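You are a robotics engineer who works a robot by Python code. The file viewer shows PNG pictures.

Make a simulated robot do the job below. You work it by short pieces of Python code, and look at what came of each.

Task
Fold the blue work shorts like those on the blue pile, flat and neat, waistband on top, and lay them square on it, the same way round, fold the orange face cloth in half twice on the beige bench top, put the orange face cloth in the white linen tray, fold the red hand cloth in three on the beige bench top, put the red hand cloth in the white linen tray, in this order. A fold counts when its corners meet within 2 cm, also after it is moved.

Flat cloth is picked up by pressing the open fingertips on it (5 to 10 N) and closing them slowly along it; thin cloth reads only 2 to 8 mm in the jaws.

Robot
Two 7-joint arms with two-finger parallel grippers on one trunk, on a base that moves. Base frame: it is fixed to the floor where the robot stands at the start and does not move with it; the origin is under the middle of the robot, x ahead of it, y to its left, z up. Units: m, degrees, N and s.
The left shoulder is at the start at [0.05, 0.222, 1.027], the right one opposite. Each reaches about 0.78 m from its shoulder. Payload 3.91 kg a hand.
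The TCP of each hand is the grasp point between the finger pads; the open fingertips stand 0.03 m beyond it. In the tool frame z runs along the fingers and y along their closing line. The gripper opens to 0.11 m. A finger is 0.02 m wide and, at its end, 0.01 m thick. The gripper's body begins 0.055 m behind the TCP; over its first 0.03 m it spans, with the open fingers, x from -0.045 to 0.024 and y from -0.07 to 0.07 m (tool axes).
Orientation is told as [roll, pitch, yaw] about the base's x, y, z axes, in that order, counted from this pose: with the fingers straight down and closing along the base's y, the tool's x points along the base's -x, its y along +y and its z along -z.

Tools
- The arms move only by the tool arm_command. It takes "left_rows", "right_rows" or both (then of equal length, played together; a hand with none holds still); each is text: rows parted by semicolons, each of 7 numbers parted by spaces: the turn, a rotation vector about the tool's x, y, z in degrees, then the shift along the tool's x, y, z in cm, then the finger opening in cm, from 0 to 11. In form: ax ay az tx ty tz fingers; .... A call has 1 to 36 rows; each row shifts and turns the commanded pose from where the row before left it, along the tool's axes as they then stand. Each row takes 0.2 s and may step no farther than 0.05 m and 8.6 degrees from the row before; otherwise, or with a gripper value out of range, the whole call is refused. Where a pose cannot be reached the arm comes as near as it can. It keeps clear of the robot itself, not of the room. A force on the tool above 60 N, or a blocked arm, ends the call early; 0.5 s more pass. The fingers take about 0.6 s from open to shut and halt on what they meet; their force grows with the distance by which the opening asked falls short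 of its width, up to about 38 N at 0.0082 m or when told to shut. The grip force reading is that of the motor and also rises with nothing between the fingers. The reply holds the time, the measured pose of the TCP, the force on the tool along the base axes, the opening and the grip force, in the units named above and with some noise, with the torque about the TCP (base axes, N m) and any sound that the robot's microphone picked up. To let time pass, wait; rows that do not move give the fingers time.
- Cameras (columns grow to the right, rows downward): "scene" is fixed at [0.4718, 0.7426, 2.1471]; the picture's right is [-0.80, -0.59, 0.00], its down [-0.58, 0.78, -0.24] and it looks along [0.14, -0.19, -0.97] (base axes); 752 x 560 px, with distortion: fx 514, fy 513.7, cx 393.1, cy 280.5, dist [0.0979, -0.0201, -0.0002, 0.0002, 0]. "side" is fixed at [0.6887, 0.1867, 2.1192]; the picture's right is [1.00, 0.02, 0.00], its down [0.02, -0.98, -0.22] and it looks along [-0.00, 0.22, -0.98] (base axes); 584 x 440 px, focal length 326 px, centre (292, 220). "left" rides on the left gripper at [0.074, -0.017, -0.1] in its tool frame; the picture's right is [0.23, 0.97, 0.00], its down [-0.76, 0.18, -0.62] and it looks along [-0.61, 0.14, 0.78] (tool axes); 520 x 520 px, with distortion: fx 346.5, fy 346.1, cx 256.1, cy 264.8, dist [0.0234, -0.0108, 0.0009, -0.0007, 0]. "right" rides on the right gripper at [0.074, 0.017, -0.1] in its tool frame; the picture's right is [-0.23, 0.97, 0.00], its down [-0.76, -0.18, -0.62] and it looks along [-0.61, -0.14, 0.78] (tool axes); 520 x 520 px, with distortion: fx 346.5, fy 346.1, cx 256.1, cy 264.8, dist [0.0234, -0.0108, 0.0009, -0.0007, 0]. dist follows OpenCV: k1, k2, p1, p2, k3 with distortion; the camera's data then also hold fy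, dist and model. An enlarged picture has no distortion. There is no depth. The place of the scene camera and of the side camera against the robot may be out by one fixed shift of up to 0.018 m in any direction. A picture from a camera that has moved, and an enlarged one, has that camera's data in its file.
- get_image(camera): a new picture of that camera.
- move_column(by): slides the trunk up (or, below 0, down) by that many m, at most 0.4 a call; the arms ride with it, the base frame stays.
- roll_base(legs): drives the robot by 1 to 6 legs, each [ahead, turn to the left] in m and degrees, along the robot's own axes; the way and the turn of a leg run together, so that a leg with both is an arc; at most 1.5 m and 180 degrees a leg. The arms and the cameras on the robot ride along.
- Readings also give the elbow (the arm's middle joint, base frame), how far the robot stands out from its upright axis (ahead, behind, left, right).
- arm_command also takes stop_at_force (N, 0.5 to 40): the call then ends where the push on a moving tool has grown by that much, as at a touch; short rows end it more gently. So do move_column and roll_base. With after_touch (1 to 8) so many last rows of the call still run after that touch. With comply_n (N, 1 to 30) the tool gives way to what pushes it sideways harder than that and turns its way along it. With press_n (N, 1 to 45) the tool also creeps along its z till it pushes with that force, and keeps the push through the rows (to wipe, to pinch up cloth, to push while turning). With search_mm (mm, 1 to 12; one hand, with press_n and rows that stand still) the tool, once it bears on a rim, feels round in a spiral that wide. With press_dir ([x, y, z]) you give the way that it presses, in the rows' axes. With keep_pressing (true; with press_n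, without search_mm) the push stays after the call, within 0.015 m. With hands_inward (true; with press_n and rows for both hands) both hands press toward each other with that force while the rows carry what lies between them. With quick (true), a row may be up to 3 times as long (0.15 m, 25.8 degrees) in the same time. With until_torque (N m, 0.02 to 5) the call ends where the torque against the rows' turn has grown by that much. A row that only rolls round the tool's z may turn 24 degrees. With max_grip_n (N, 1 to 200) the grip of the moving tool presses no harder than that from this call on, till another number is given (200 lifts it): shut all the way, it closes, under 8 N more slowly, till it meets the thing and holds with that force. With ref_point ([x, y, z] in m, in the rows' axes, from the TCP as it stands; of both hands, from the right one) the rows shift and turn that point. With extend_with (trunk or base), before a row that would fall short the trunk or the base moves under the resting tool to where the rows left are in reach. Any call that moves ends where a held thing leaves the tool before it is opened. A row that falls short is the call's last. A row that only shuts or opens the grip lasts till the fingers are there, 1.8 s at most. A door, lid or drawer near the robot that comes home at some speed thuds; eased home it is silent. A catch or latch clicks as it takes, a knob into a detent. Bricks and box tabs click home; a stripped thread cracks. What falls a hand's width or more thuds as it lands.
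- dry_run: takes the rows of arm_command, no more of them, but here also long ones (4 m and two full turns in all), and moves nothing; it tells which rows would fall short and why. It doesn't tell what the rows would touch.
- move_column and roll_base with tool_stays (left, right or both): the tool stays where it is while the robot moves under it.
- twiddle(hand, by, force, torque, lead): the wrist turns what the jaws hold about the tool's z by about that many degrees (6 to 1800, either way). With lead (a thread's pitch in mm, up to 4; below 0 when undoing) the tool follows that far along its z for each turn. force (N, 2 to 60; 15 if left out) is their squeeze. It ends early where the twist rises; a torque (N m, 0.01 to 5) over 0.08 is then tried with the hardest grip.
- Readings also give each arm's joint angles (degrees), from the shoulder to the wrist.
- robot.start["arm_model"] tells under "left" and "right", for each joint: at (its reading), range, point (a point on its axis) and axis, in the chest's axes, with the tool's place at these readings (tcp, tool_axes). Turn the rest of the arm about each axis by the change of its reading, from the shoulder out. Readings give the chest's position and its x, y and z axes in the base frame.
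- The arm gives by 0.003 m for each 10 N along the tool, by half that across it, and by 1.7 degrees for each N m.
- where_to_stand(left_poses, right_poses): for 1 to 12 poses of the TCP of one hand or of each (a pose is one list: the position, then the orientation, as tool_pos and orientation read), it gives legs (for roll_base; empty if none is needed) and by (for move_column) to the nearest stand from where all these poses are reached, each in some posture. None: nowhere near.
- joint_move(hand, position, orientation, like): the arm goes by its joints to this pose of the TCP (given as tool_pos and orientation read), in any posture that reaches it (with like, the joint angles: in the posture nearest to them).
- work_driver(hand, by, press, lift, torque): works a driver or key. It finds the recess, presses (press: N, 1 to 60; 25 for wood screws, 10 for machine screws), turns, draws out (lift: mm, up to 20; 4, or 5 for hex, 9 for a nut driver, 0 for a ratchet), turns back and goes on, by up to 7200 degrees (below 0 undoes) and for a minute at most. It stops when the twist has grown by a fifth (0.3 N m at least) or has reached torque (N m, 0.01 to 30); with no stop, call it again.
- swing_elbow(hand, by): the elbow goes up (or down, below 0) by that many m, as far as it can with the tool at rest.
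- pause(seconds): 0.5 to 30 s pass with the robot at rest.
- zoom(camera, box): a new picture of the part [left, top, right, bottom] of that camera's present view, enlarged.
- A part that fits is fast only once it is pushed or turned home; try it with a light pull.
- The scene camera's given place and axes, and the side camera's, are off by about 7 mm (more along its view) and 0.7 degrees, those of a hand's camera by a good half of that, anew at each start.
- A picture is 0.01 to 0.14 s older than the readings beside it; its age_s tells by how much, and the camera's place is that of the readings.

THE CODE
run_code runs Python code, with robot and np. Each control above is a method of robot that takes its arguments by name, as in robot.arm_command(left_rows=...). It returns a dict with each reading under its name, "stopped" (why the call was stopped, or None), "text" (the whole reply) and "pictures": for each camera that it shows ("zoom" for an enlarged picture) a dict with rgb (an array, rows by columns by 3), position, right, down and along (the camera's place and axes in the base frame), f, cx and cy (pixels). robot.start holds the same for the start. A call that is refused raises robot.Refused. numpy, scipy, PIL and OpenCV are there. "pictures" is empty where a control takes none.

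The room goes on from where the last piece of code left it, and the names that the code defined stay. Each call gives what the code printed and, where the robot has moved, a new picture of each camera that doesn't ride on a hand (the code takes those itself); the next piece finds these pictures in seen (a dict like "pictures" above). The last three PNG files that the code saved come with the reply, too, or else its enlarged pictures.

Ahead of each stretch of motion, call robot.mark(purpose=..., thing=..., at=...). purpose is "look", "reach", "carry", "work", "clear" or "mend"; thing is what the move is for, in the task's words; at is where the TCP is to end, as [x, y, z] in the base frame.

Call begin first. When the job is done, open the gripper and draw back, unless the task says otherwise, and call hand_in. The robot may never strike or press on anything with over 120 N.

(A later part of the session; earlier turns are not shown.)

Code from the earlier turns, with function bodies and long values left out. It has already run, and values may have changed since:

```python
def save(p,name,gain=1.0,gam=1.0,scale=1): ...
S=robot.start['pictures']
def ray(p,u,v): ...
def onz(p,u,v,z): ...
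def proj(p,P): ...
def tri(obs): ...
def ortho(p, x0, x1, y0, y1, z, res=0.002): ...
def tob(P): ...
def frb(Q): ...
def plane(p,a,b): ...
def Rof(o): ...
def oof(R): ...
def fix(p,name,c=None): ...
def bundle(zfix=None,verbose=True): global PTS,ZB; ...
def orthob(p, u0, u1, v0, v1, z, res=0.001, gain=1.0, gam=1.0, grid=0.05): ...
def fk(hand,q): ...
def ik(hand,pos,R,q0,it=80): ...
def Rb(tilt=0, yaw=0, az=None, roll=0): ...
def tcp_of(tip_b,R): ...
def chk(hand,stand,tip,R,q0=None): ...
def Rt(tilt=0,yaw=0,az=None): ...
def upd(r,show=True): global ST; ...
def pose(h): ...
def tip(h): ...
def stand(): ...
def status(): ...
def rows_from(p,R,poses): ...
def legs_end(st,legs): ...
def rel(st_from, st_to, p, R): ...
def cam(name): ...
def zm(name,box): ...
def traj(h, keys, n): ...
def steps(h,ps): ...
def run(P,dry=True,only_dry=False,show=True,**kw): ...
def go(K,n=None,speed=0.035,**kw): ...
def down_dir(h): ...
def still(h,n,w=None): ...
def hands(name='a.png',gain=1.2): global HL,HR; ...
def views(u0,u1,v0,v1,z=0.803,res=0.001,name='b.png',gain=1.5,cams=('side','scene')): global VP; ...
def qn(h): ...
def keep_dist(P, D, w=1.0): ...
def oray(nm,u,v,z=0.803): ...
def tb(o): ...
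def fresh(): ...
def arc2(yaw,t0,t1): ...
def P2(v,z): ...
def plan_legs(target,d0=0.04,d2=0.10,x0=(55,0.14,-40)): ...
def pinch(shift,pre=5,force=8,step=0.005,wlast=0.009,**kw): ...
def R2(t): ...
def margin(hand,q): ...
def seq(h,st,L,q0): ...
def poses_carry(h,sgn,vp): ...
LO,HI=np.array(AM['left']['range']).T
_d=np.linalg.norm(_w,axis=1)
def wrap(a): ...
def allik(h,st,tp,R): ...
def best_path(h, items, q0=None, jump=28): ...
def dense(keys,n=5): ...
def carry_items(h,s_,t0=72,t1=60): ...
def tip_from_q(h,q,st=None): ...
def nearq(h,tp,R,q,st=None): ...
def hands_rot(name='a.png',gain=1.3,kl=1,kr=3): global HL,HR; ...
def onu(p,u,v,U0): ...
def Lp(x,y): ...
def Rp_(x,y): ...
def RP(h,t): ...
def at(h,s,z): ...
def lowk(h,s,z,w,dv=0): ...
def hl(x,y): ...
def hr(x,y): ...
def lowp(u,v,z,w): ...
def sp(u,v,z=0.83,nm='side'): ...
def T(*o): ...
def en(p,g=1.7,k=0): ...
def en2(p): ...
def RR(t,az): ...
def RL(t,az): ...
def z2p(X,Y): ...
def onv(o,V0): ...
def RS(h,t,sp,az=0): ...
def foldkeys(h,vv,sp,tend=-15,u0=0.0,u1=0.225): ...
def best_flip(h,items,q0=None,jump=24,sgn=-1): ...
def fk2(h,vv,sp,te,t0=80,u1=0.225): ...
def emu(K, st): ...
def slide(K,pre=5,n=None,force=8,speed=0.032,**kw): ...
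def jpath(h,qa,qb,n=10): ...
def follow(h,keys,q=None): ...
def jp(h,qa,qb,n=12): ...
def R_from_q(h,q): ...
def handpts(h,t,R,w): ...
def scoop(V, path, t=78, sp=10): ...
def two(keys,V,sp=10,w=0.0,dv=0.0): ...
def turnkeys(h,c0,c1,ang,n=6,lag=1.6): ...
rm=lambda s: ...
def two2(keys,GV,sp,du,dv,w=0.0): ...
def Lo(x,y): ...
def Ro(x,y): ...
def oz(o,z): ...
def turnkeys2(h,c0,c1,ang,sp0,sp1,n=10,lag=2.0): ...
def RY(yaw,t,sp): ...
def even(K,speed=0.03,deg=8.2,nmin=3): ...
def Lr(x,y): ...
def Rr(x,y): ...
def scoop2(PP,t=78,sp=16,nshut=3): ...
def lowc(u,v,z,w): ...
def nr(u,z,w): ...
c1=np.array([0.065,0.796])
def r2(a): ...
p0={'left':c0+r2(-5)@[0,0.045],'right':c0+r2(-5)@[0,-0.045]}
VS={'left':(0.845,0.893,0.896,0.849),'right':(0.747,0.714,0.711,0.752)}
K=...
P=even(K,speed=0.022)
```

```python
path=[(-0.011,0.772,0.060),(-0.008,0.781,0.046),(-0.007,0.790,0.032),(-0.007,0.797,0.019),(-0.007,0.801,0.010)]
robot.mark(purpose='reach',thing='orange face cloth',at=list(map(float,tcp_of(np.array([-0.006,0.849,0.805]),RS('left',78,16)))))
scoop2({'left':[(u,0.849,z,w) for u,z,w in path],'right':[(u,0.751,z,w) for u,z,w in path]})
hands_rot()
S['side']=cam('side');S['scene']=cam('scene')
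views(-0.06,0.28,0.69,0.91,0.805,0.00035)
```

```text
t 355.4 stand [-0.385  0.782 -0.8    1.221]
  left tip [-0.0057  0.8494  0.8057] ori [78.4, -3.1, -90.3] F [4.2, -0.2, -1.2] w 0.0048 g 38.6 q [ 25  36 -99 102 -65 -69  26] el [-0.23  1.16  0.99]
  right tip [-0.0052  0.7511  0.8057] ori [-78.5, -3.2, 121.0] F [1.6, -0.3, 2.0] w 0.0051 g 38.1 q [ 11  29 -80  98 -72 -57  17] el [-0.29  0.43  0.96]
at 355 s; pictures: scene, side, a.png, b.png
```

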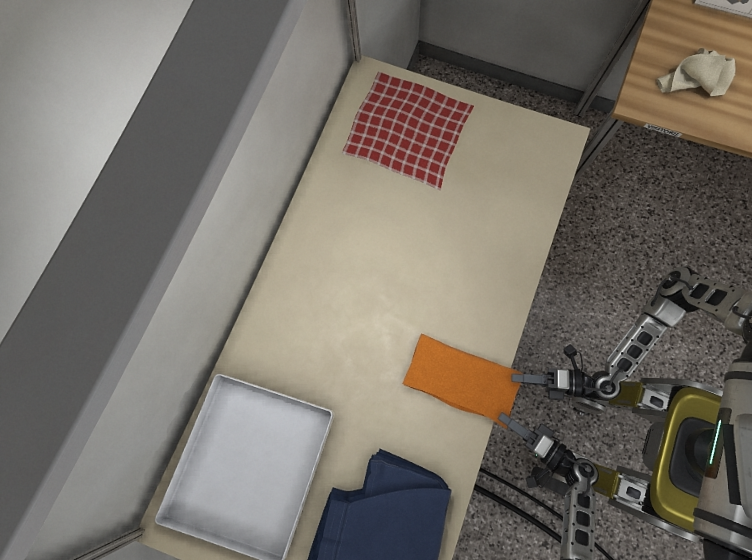

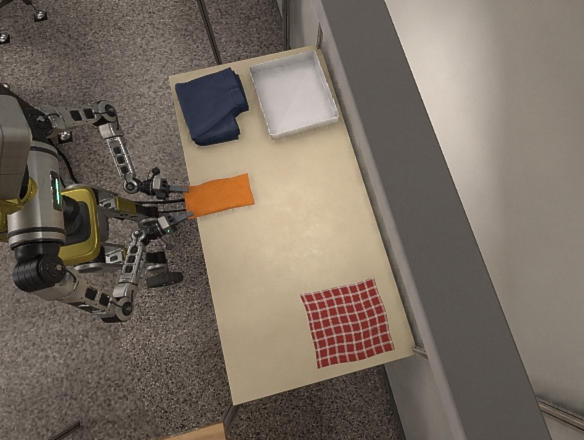

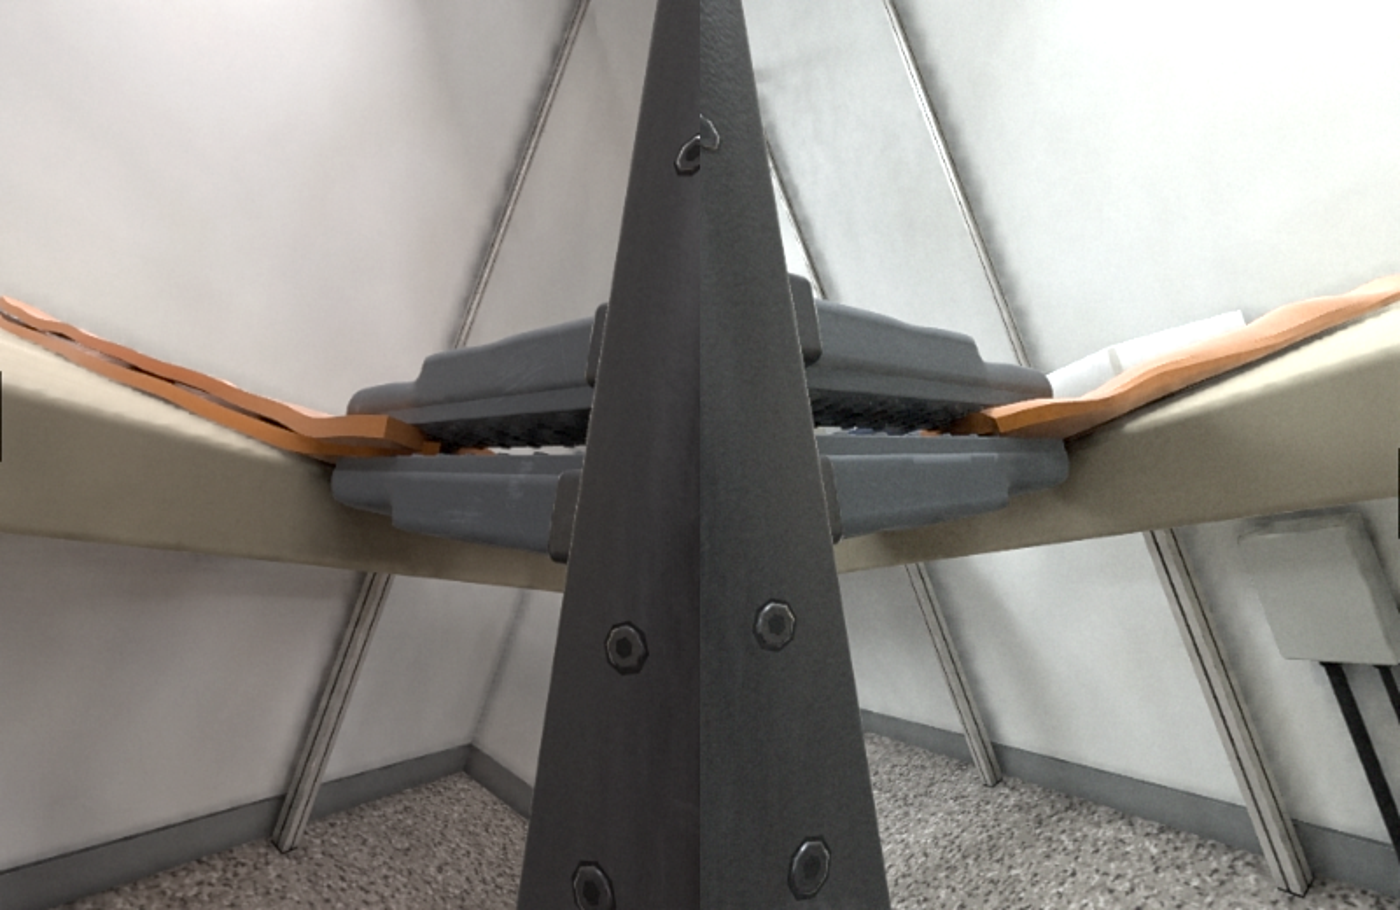

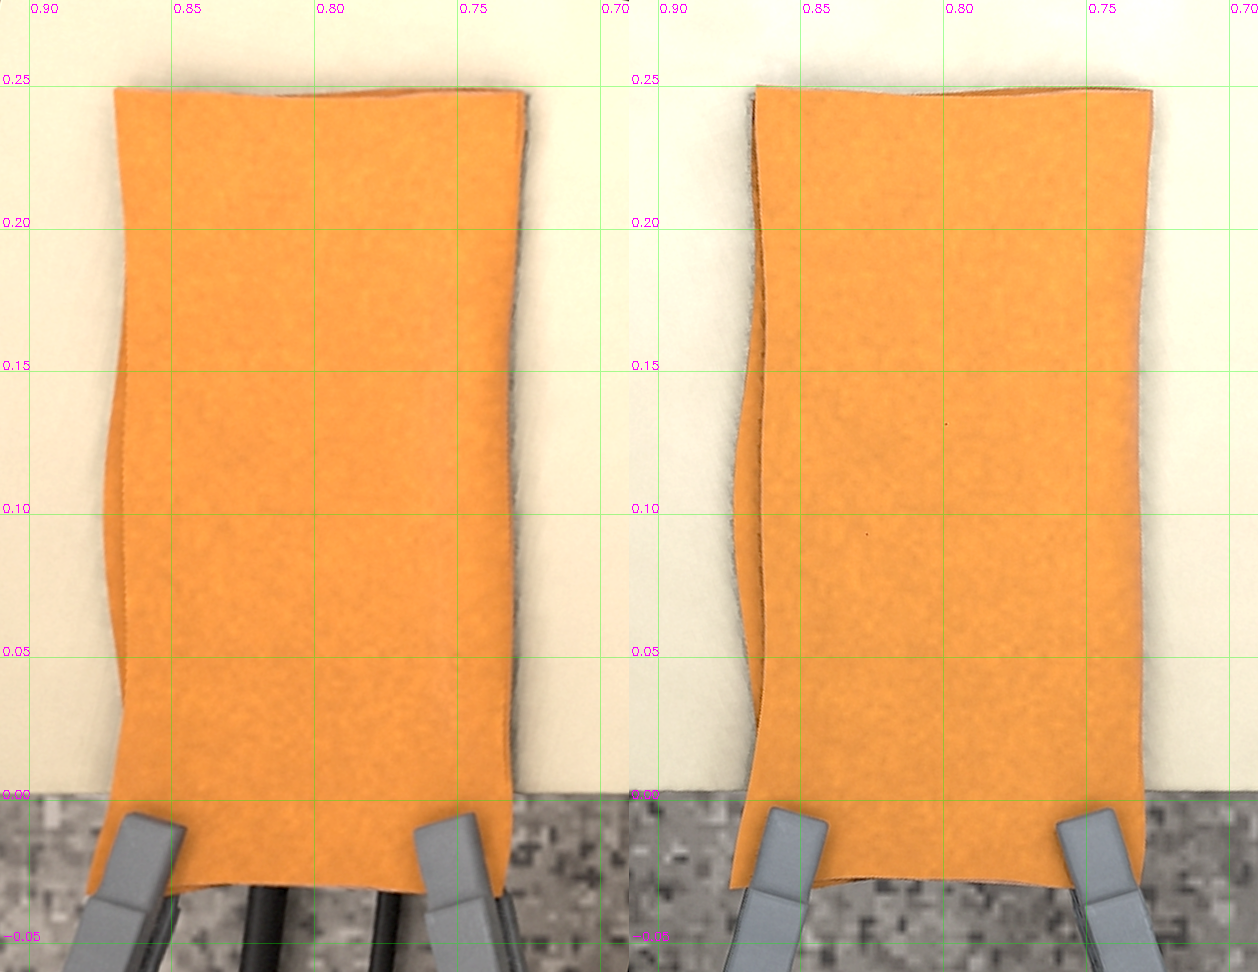

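```python
Vh={'left':0.8494,'right':0.7511}
K=two([(0.14,0.010,0.84,66),(0.36,0.053,0.886,42),(0.6,0.105,0.903,19),(0.82,0.155,0.883,8),(1,0.183,0.850,5)],Vh,sp=16,dv=-0.004)
P=even(K,speed=0.02)
robot.mark(purpose='work',thing='orange face cloth',at=list(map(float,P['left'][-1][0])))
run(P)
hands_rot()
S['side']=cam('side');S['scene']=cam('scene')
views(0.04,0.30,0.69,0.91,0.808,0.00033)
```

```text
t 358.7 stand [-0.386  0.782 -0.8    1.221]
  left tip [0.182  0.8461 0.8506] ori [5.4, -16.1, -76.1] F [0.3, -1.1, 0.7] w 0.0048 g 38.1 q [ 66  18 -77  59  78 -68 -53] el [-0.07  1.08  1.11]
  right tip [0.1834 0.7471 0.8497] ori [-5.2, -15.9, 107.1] F [-1.3, -0.2, 1.1] w 0.0051 g 37.7 q [ 58   7 -55  52  58 -78 -58] el [-0.08  0.54  1.07]
at 359 s; pictures: scene, side, a.png, b.png
```

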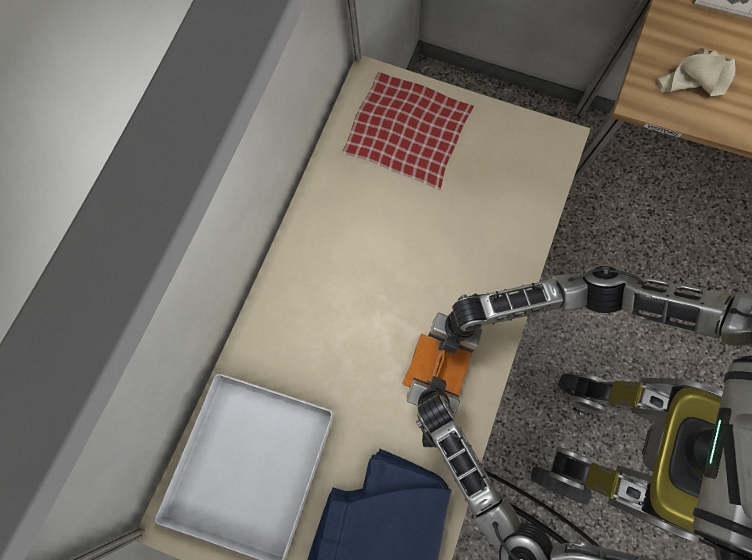

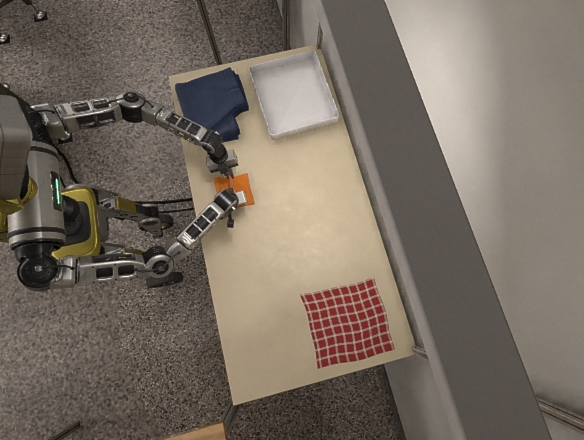

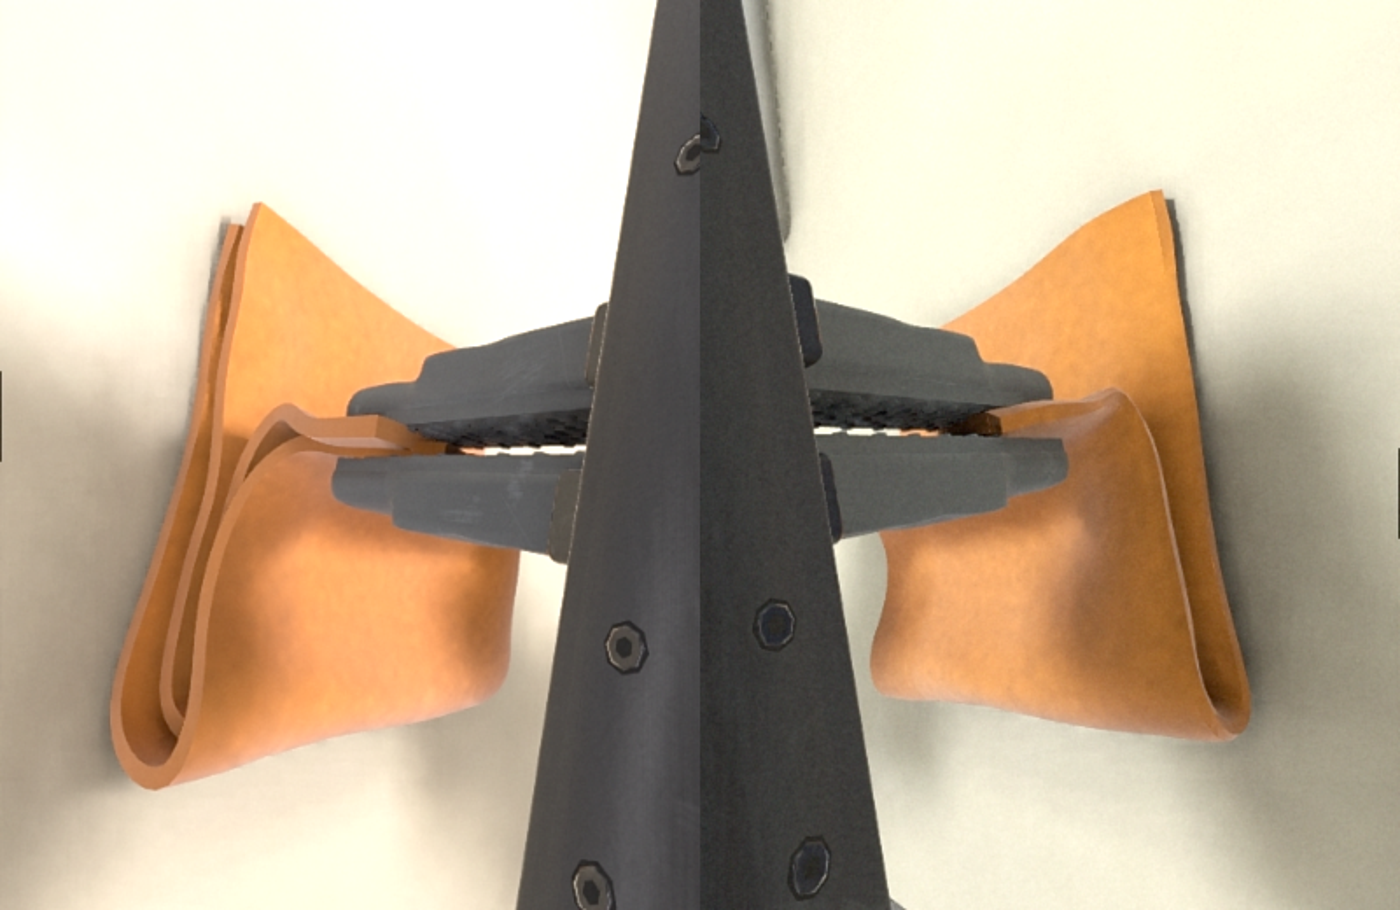

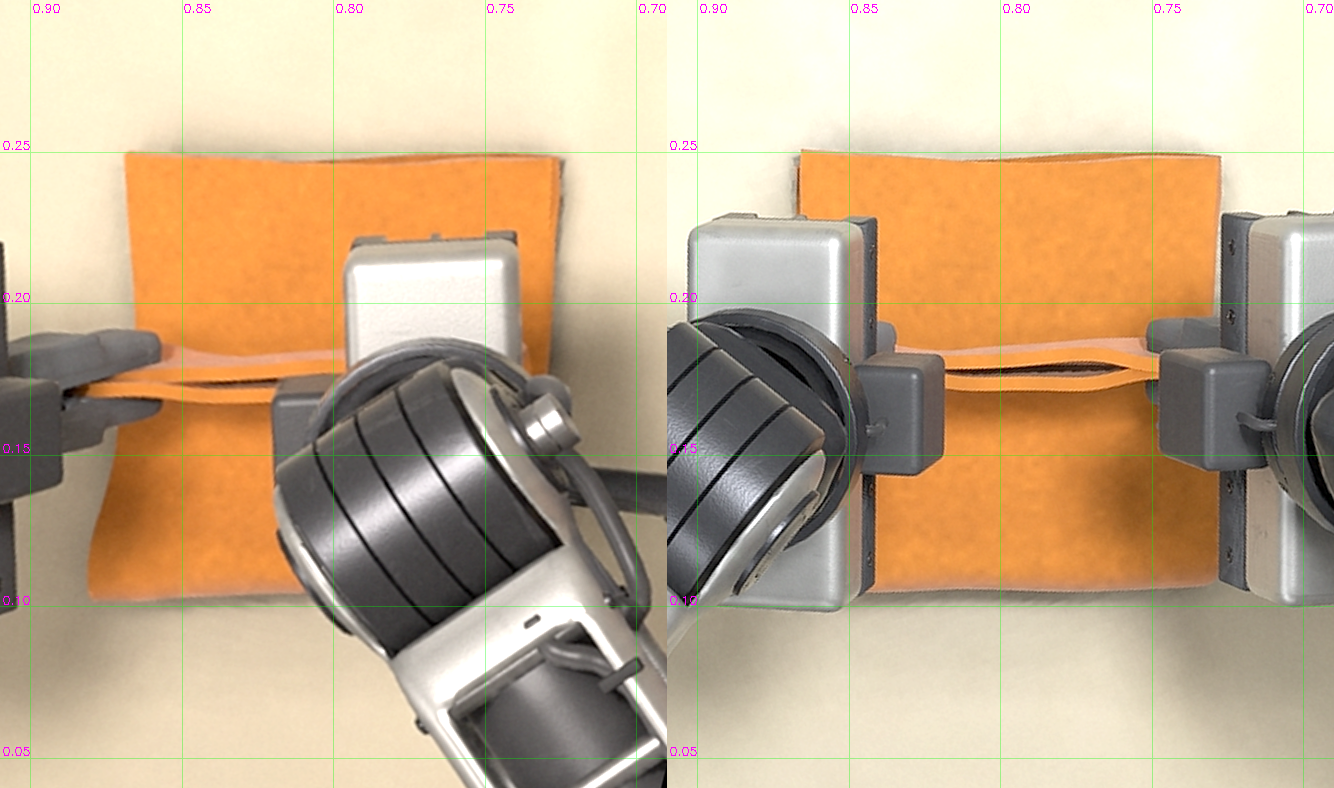

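```python
def plen(pts,vs,f):
    Q=np.array([onv(f(*p),v) for p,v in zip(pts,vs)]);return Q,np.r_[0,np.cumsum(np.linalg.norm(np.diff(Q,axis=0),axis=1))]
pts=[(234,227),(200,400),(165,530),(127,650),(117,710),(126,755),(152,778),(180,757),(198,700),(202,630),(212,570),(240,505),(280,460),(312,450)]
vs=[0.869,0.867,0.869,0.873,0.874,0.874,0.874,0.873,0.872,0.869,0.866,0.863,0.860,0.860]
Q,l=plen(pts,vs,Lr);print(np.c_[Q,l].round(4))
pts=[(256,206),(222,380),(205,500),(175,610),(167,680),(178,720),(181,690),(186,620),(215,540),(245,465),(270,425),(290,412),(315,428),(377,432)]
vs=[0.866,0.864,0.863,0.863,0.863,0.863,0.863,0.863,0.863,0.863,0.864,0.865,0.868,0.873]
Q,l=plen(pts,vs,Lr);print(np.c_[Q,l].round(4))
pts=[(1162,192),(1195,400),(1220,560),(1247,680),(1245,720),(1230,735),(1200,680),(1180,560),(1160,460),(1130,402),(1112,392),(1060,412),(1000,422)]
vs=[0.727,0.730,0.731,0.731,0.731,0.731,0.731,0.731,0.731,0.731,0.731,0.730,0.729]
Q,l=plen(pts,vs,Rr);print(np.c_[Q,l].round(4))
```

```text
[[0.2404 0.869  0.8093 0.    ]
 [0.192  0.867  0.8056 0.0486]
 [0.1574 0.869  0.8049 0.0832]
 [0.1289 0.873  0.8062 0.1121]
 [0.1163 0.874  0.8091 0.125 ]
 [0.1085 0.874  0.8163 0.1356]
 [0.1067 0.874  0.8276 0.1471]
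 [0.1121 0.873  0.8343 0.1557]
 [0.1231 0.872  0.8353 0.1668]
 [0.1361 0.869  0.8278 0.1821]
 [0.1491 0.866  0.8229 0.1964]
 [0.165  0.863  0.8248 0.2126]
 [0.1767 0.86   0.8331 0.2273]
 [0.1788 0.86   0.844  0.2384]]
[[0.2476 0.866  0.8129 0.    ]
 [0.1983 0.864  0.809  0.0495]
 [0.1661 0.863  0.81   0.0817]
 [0.1382 0.863  0.8061 0.1099]
 [0.1219 0.863  0.8085 0.1264]
 [0.1142 0.863  0.816  0.1371]
 [0.1207 0.863  0.815  0.1437]
 [0.1364 0.863  0.8116 0.1598]
 [0.1562 0.863  0.8174 0.1804]
 [0.175  0.863  0.824  0.2003]
 [0.1844 0.864  0.8324 0.213 ]
 [0.1868 0.865  0.8403 0.2213]
 [0.1814 0.868  0.8532 0.2356]
 [0.178  0.873  0.8763 0.2595]]
[[0.2493 0.727  0.8024 0.    ]
 [0.1899 0.73   0.8007 0.0595]
 [0.1478 0.731  0.8019 0.1016]
 [0.1185 0.731  0.8005 0.131 ]
 [0.1102 0.731  0.8047 0.1403]
 [0.1085 0.731  0.8119 0.1477]
 [0.1221 0.731  0.8195 0.1632]
 [0.1492 0.731  0.8186 0.1904]
 [0.1737 0.731  0.8193 0.2149]
 [0.188  0.731  0.8271 0.2312]
 [0.1901 0.731  0.8333 0.2377]
 [0.1839 0.73   0.8533 0.2587]
 [0.1806 0.729  0.8718 0.2775]]
at 359 s; pictures: none, as the robot has not moved
```

```python
K={'left':[(1,[0.1955,0.8455,0.851],RS('left',7,16),0.0)],'right':[(1,[0.1965,0.7465,0.850],RS('right',7,16),0.0)]}
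go(K,n=3)
hands_rot()
S['side']=cam('side');S['scene']=cam('scene')
views(0.04,0.30,0.69,0.91,0.808,0.00033)
```

```text
t 359.8 stand [-0.386  0.782 -0.8    1.221]
  left tip [0.1956 0.8449 0.8512] ori [7.4, -15.8, -76.7] F [-0.1, -0.2, -0.9] w 0.0048 g 38.2 q [ 66  17 -77  56  77 -67 -55] el [-0.06  1.07  1.11]
  right tip [0.1957 0.7467 0.85  ] ori [-7.2, -15.6, 107.2] F [-1.8, 1.3, -0.3] w 0.0051 g 37.7 q [ 58   6 -55  50  57 -76 -59] el [-0.08  0.54  1.08]
at 360 s; pictures: scene, side, a.png, b.png
```

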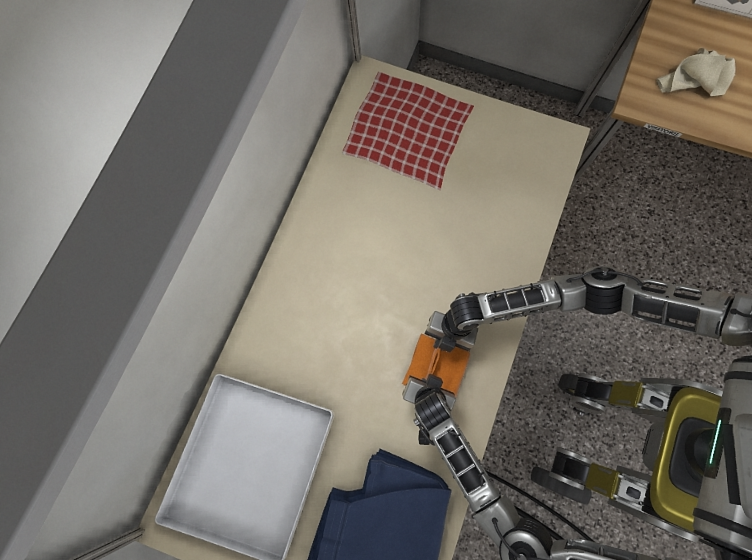

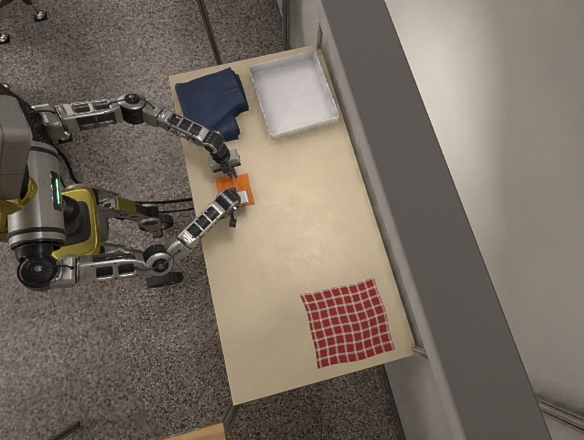

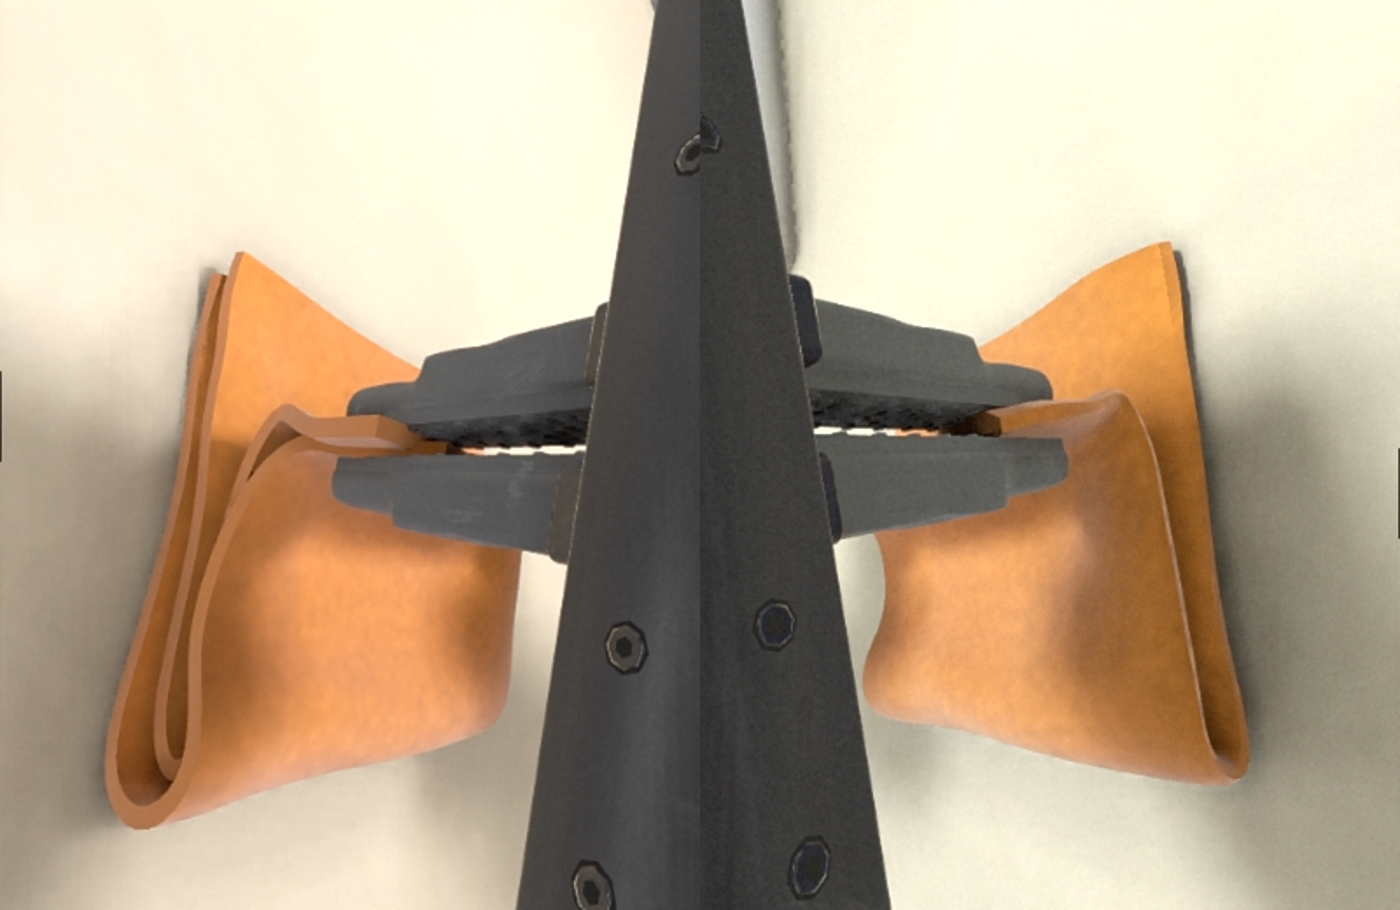

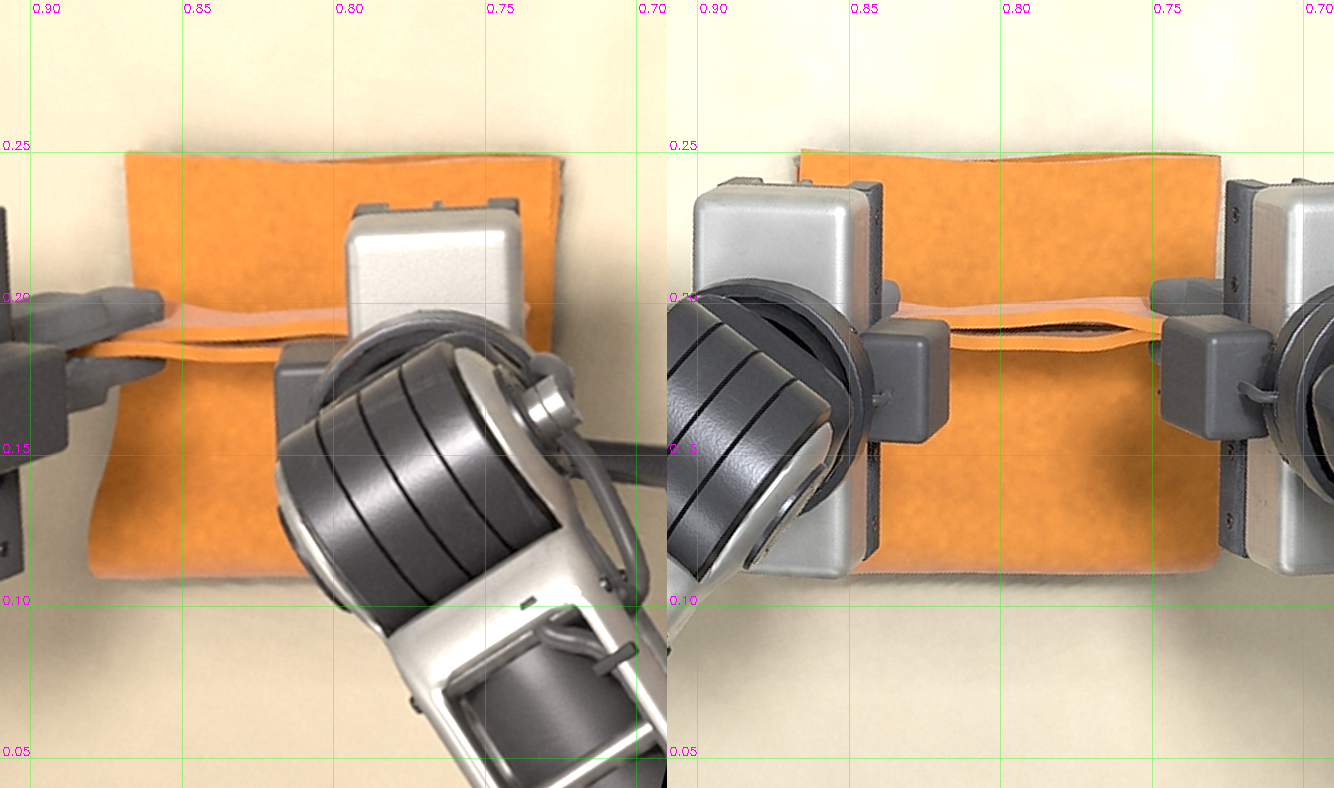

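```python
K={'left':[(1,[0.203,0.845,0.835],RS('left',12,16),0.0)],'right':[(1,[0.2035,0.7465,0.834],RS('right',12,16),0.0)]}
P={h:traj(h,k,3) for h,k in K.items()}
for h in P: P[h].append((P[h][-1][0],P[h][-1][1],0.022))
robot.mark(purpose='work',thing='orange face cloth',at=list(map(float,P['left'][-1][0])))
run(P)
hands_rot()
```

```text
t 361.0 stand [-0.385  0.782 -0.8    1.221]
  left tip [0.2036 0.8453 0.8349] ori [12.5, -15.5, -77.6] F [0.5, -1.5, 0.5] w 0.0219 g 0.1 q [ 65  18 -80  58  74 -60 -53] el [-0.07  1.07  1.1 ]
  right tip [0.2037 0.7461 0.8341] ori [-12.5, -16.0, 108.7] F [0.4, 0.1, 2.1] w 0.0221 g 0.1 q [ 56   7 -56  52  54 -70 -59] el [-0.09  0.54  1.06]
at 361 s; pictures: scene, side, a.png
```

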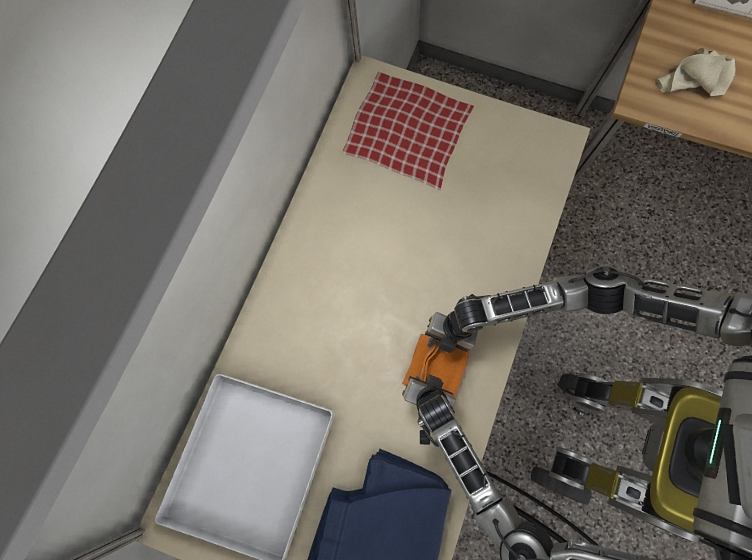

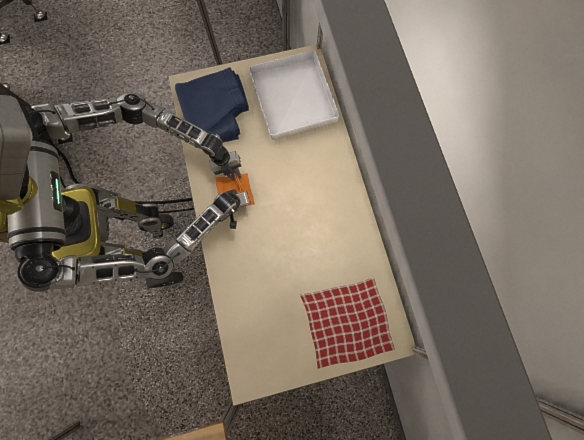

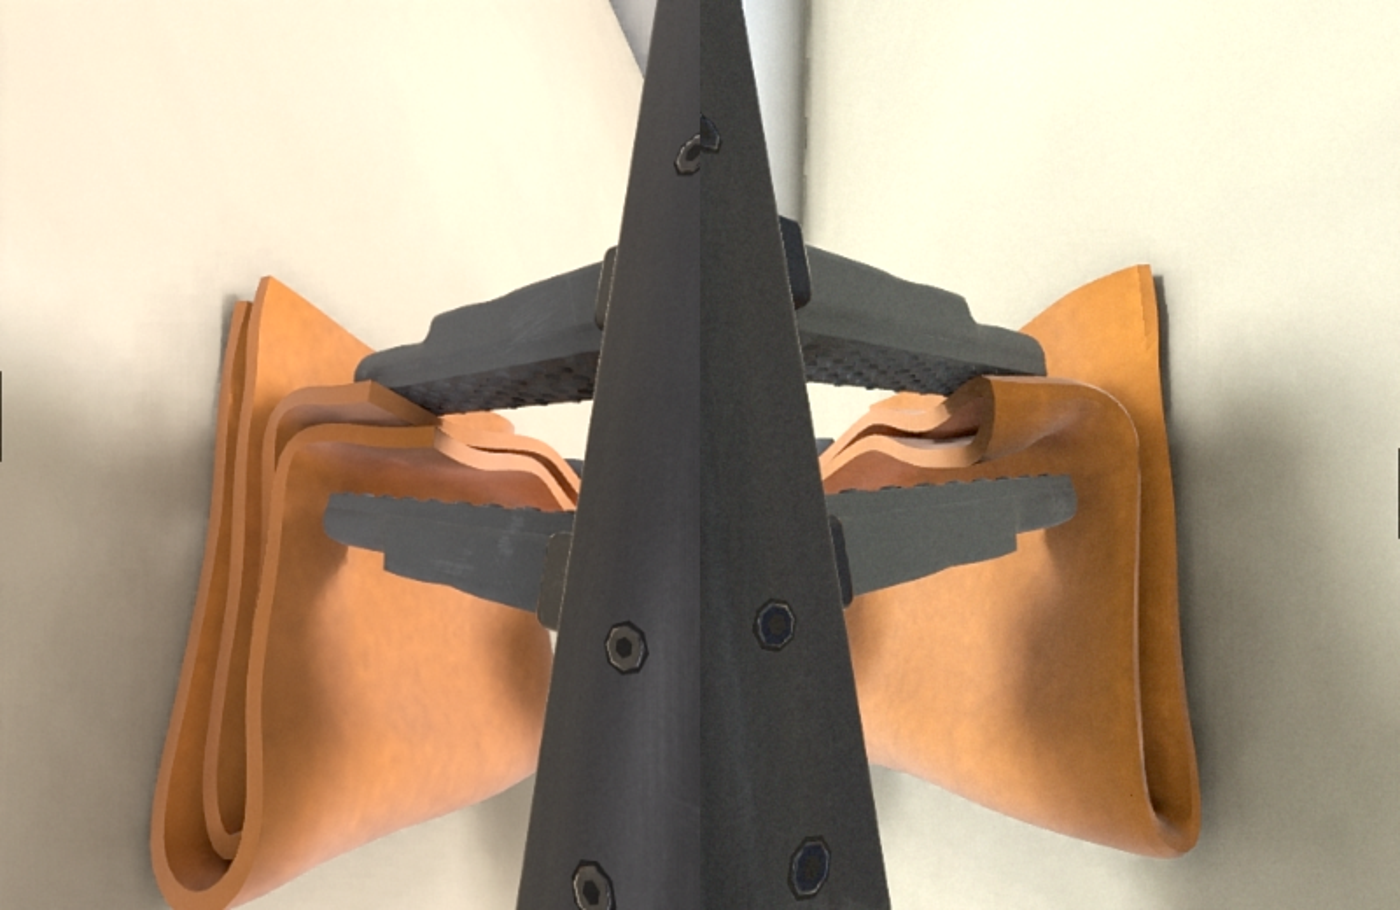

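```python
K={'left':[(0.35,[0.228,0.845,0.844],RS('left',22,16),0.058),(0.62,[0.250,0.847,0.856],RS('left',28,16),0.07),(1,[0.215,0.865,0.905],RS('left',18,16),0.08)],
   'right':[(0.35,[0.228,0.746,0.844],RS('right',22,16),0.058),(0.62,[0.250,0.744,0.856],RS('right',28,16),0.07),(1,[0.215,0.722,0.905],RS('right',18,16),0.08)]}
P=even(K,speed=0.014)
robot.mark(purpose='clear',thing='orange face cloth',at=list(map(float,P['left'][-1][0])))
run(P)
hands_rot()
S['side']=cam('side');S['scene']=cam('scene')
views(0.06,0.30,0.69,0.91,0.81,0.00033)
```

```text
t 363.5 stand [-0.385  0.782 -0.8    1.221]
  left tip [0.215  0.8654 0.9047] ori [18.4, -15.3, -79.7] F [2.2, -1.1, -2.1] w 0.0798 g 0.0 q [ 70  26 -77  70  72 -63 -49] el [-0.07  1.11  1.13]
  right tip [0.2153 0.7217 0.905 ] ori [-18.7, -15.1, 110.8] F [-0.4, 2.3, 0.1] w 0.0791 g 0.0 q [ 59  15 -56  66  54 -74 -54] el [-0.08  0.49  1.08]
at 363 s; pictures: scene, side, a.png, b.png
```

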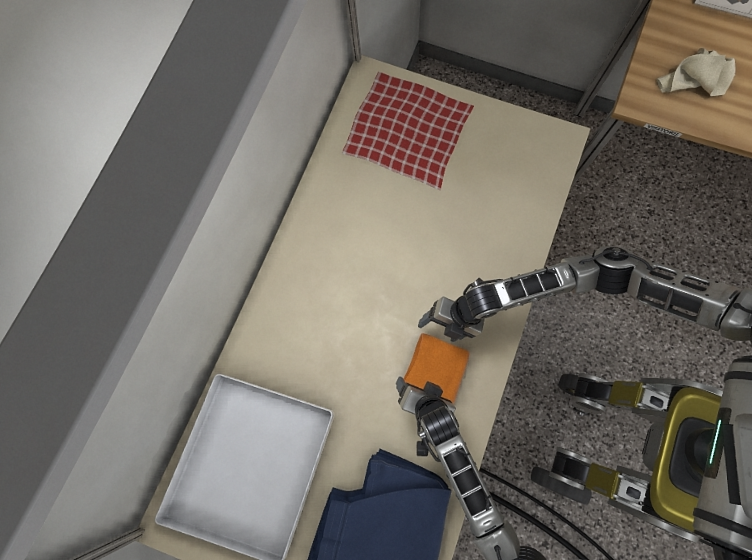

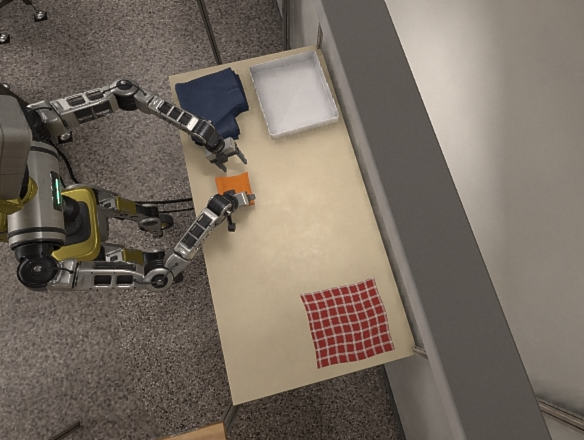

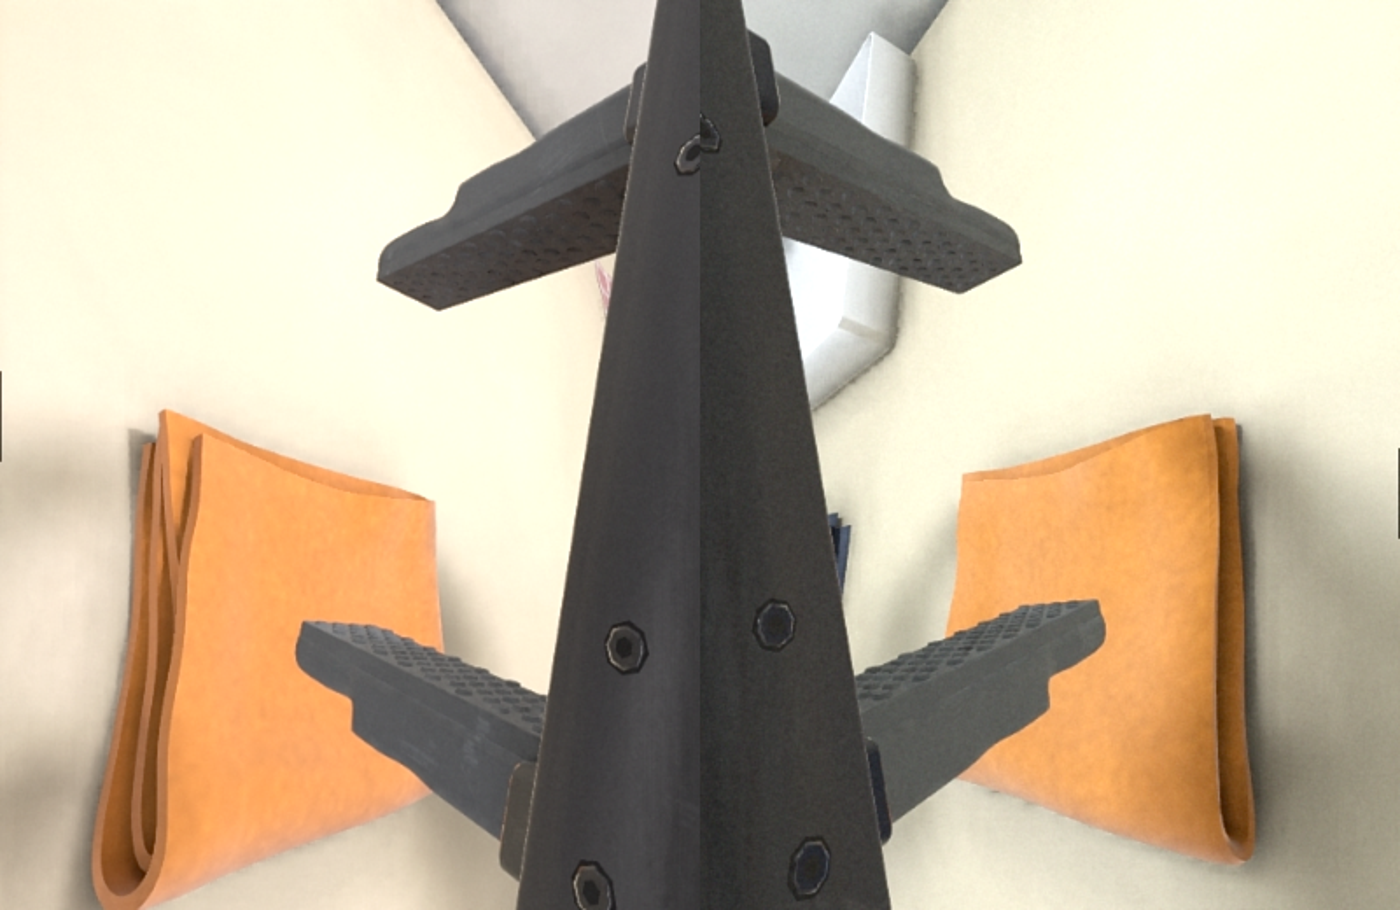

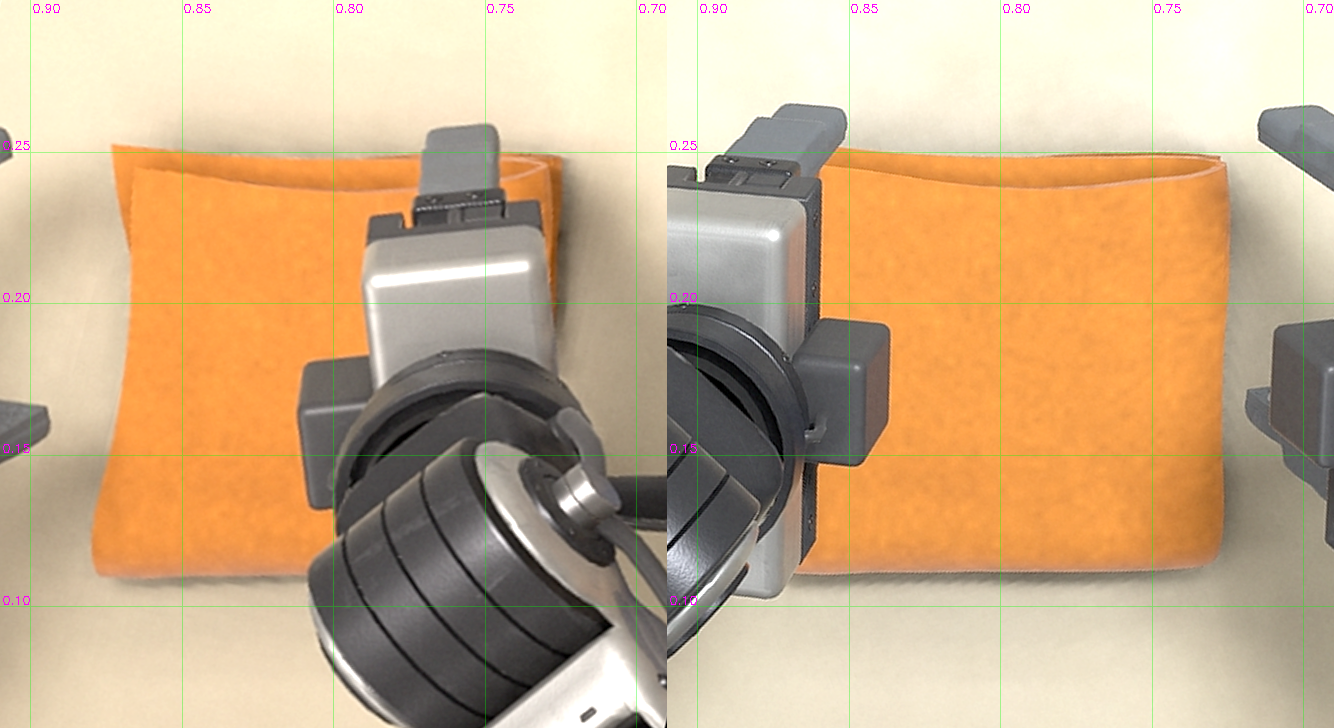

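```python
c4=T(Lr(199,436),sp(0.2445,0.8655,0.81,'side'));c3=T(Lr(163,411),sp(0.2525,0.873,0.81,'side'))
print(c4,c3)
print(oz(Lr(146,445),0.8035))
print(T(Lr(199,436),Rr(962,484)),T(Lr(163,411),Rr(963,474)))
z=zm('left',[60,30,260,230]) if False else None
print(Lp(170,430))
```

```text
(array([0.2439, 0.8601, 0.8219]), [0.0013, 0.0013]) (array([0.2517, 0.8699, 0.8161]), [0.0012, 0.0012])
[0.2423 0.8673 0.8035]
(array([0.2434, 0.8595, 0.822 ]), [0.0008, 0.0008]) (array([0.2519, 0.8687, 0.8151]), [0.0009, 0.0009])
(273.2857142857143, 97.14285714285714)
at 363 s; pictures: none, as the robot has not moved
```

```python
views(0.30,0.75,0.92,1.42,0.855,0.0007)
```

```text
at 363 s; pictures: b.png
```

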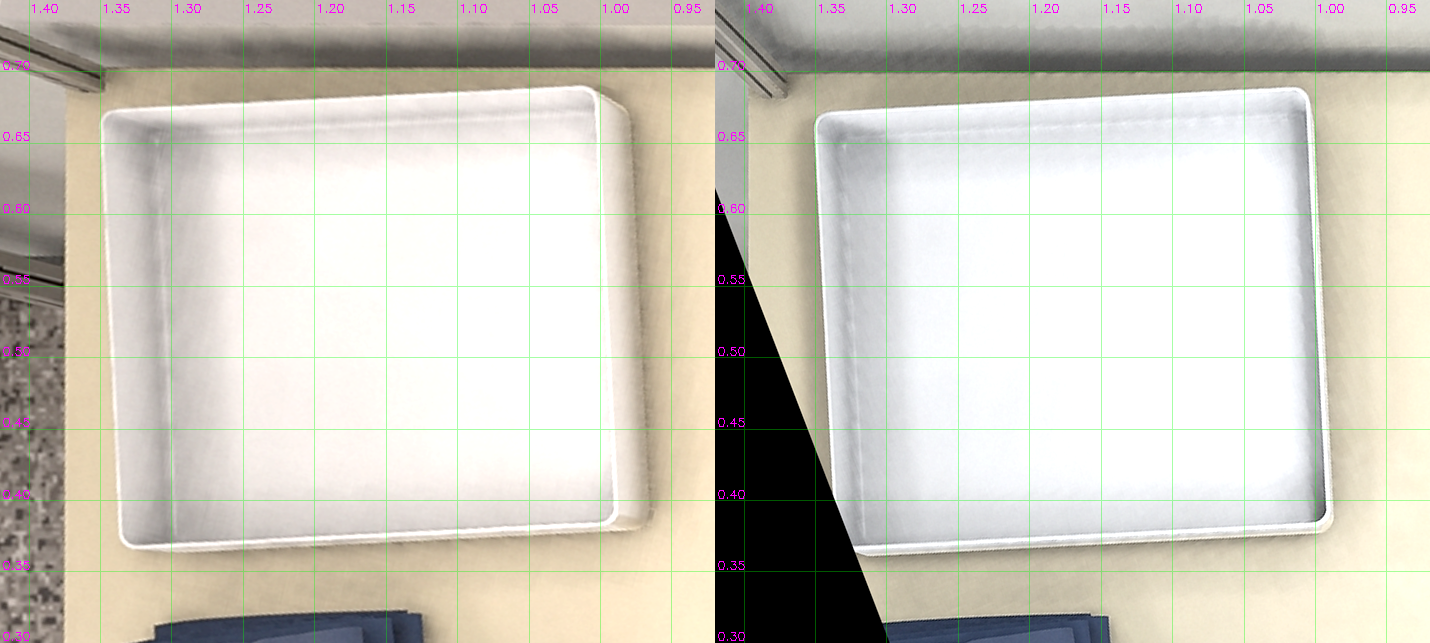

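```python
print(_d[0],_d[-1],LO,HI)
def lay(vv,du=0.0): return [((0.615+du,vv+0.003,0.935),58),((0.585+du,vv+0.002,0.87),52),((0.555+du,vv,0.827),45),((0.53+du,vv,0.85),28)]
for hd,v in [(0,0.83),(10,0.84),(15,0.84),(20,0.85),(25,0.85),(35,0.86)]:
  for z in (1.05,1.10,1.16):
    st=(-0.15,v,hd,z);out=[]
    for h,vv,sps in (('left',1.15,(0,8,16)),('right',1.055,(16,24,32))):
        for s_ in sps:
            ms=[]
            for p,t in lay(vv):
                r_=allik(h,st,np.array(p),RS(h,t,s_,3))
                if r_ is None: ms.append(-99)
                else:
                    Q,m,el=r_;k=Q[:,5]<0;ms.append(m[k].max())
            out.append(int(min(ms)))
    print(hd,v,z,out)
```

```text
0.5873632066233496 0.1905499719607332 [ -66.  -23. -147.    2. -164. -115. -172.] [170. 147. 147. 144. 164. 115. 172.]
0 0.83 1.05 [37, 34, 28, -99, -99, -99]
0 0.83 1.1 [36, 33, 27, -99, -99, -99]
0 0.83 1.16 [32, 28, 21, -99, -99, -99]
10 0.84 1.05 [15, 10, -99, -99, -99, -99]
10 0.84 1.1 [13, 7, -99, -99, -99, -99]
10 0.84 1.16 [3, -99, -99, -99, -99, -99]
15 0.84 1.05 [-99, -99, -99, -99, -99, -6]
15 0.84 1.1 [-99, -99, -99, -99, -99, -99]
15 0.84 1.16 [-99, -99, -99, -99, -99, -99]
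20 0.85 1.05 [-99, -99, -99, 16, 22, 23]
20 0.85 1.1 [-99, -99, -99, 14, 20, 20]
20 0.85 1.16 [-99, -99, -99, 5, 12, 12]
25 0.85 1.05 [-99, -99, -99, 30, 34, 34]
25 0.85 1.1 [-99, -99, -99, 28, 32, 32]
25 0.85 1.16 [-99, -99, -99, 23, 26, 27]
35 0.86 1.05 [-99, -99, -99, 50, 53, 53]
35 0.86 1.1 [-99, -99, -99, 49, 51, 51]
35 0.86 1.16 [-99, -99, -99, 45, 47, 47]
at 363 s; pictures: none, as the robot has not moved
```

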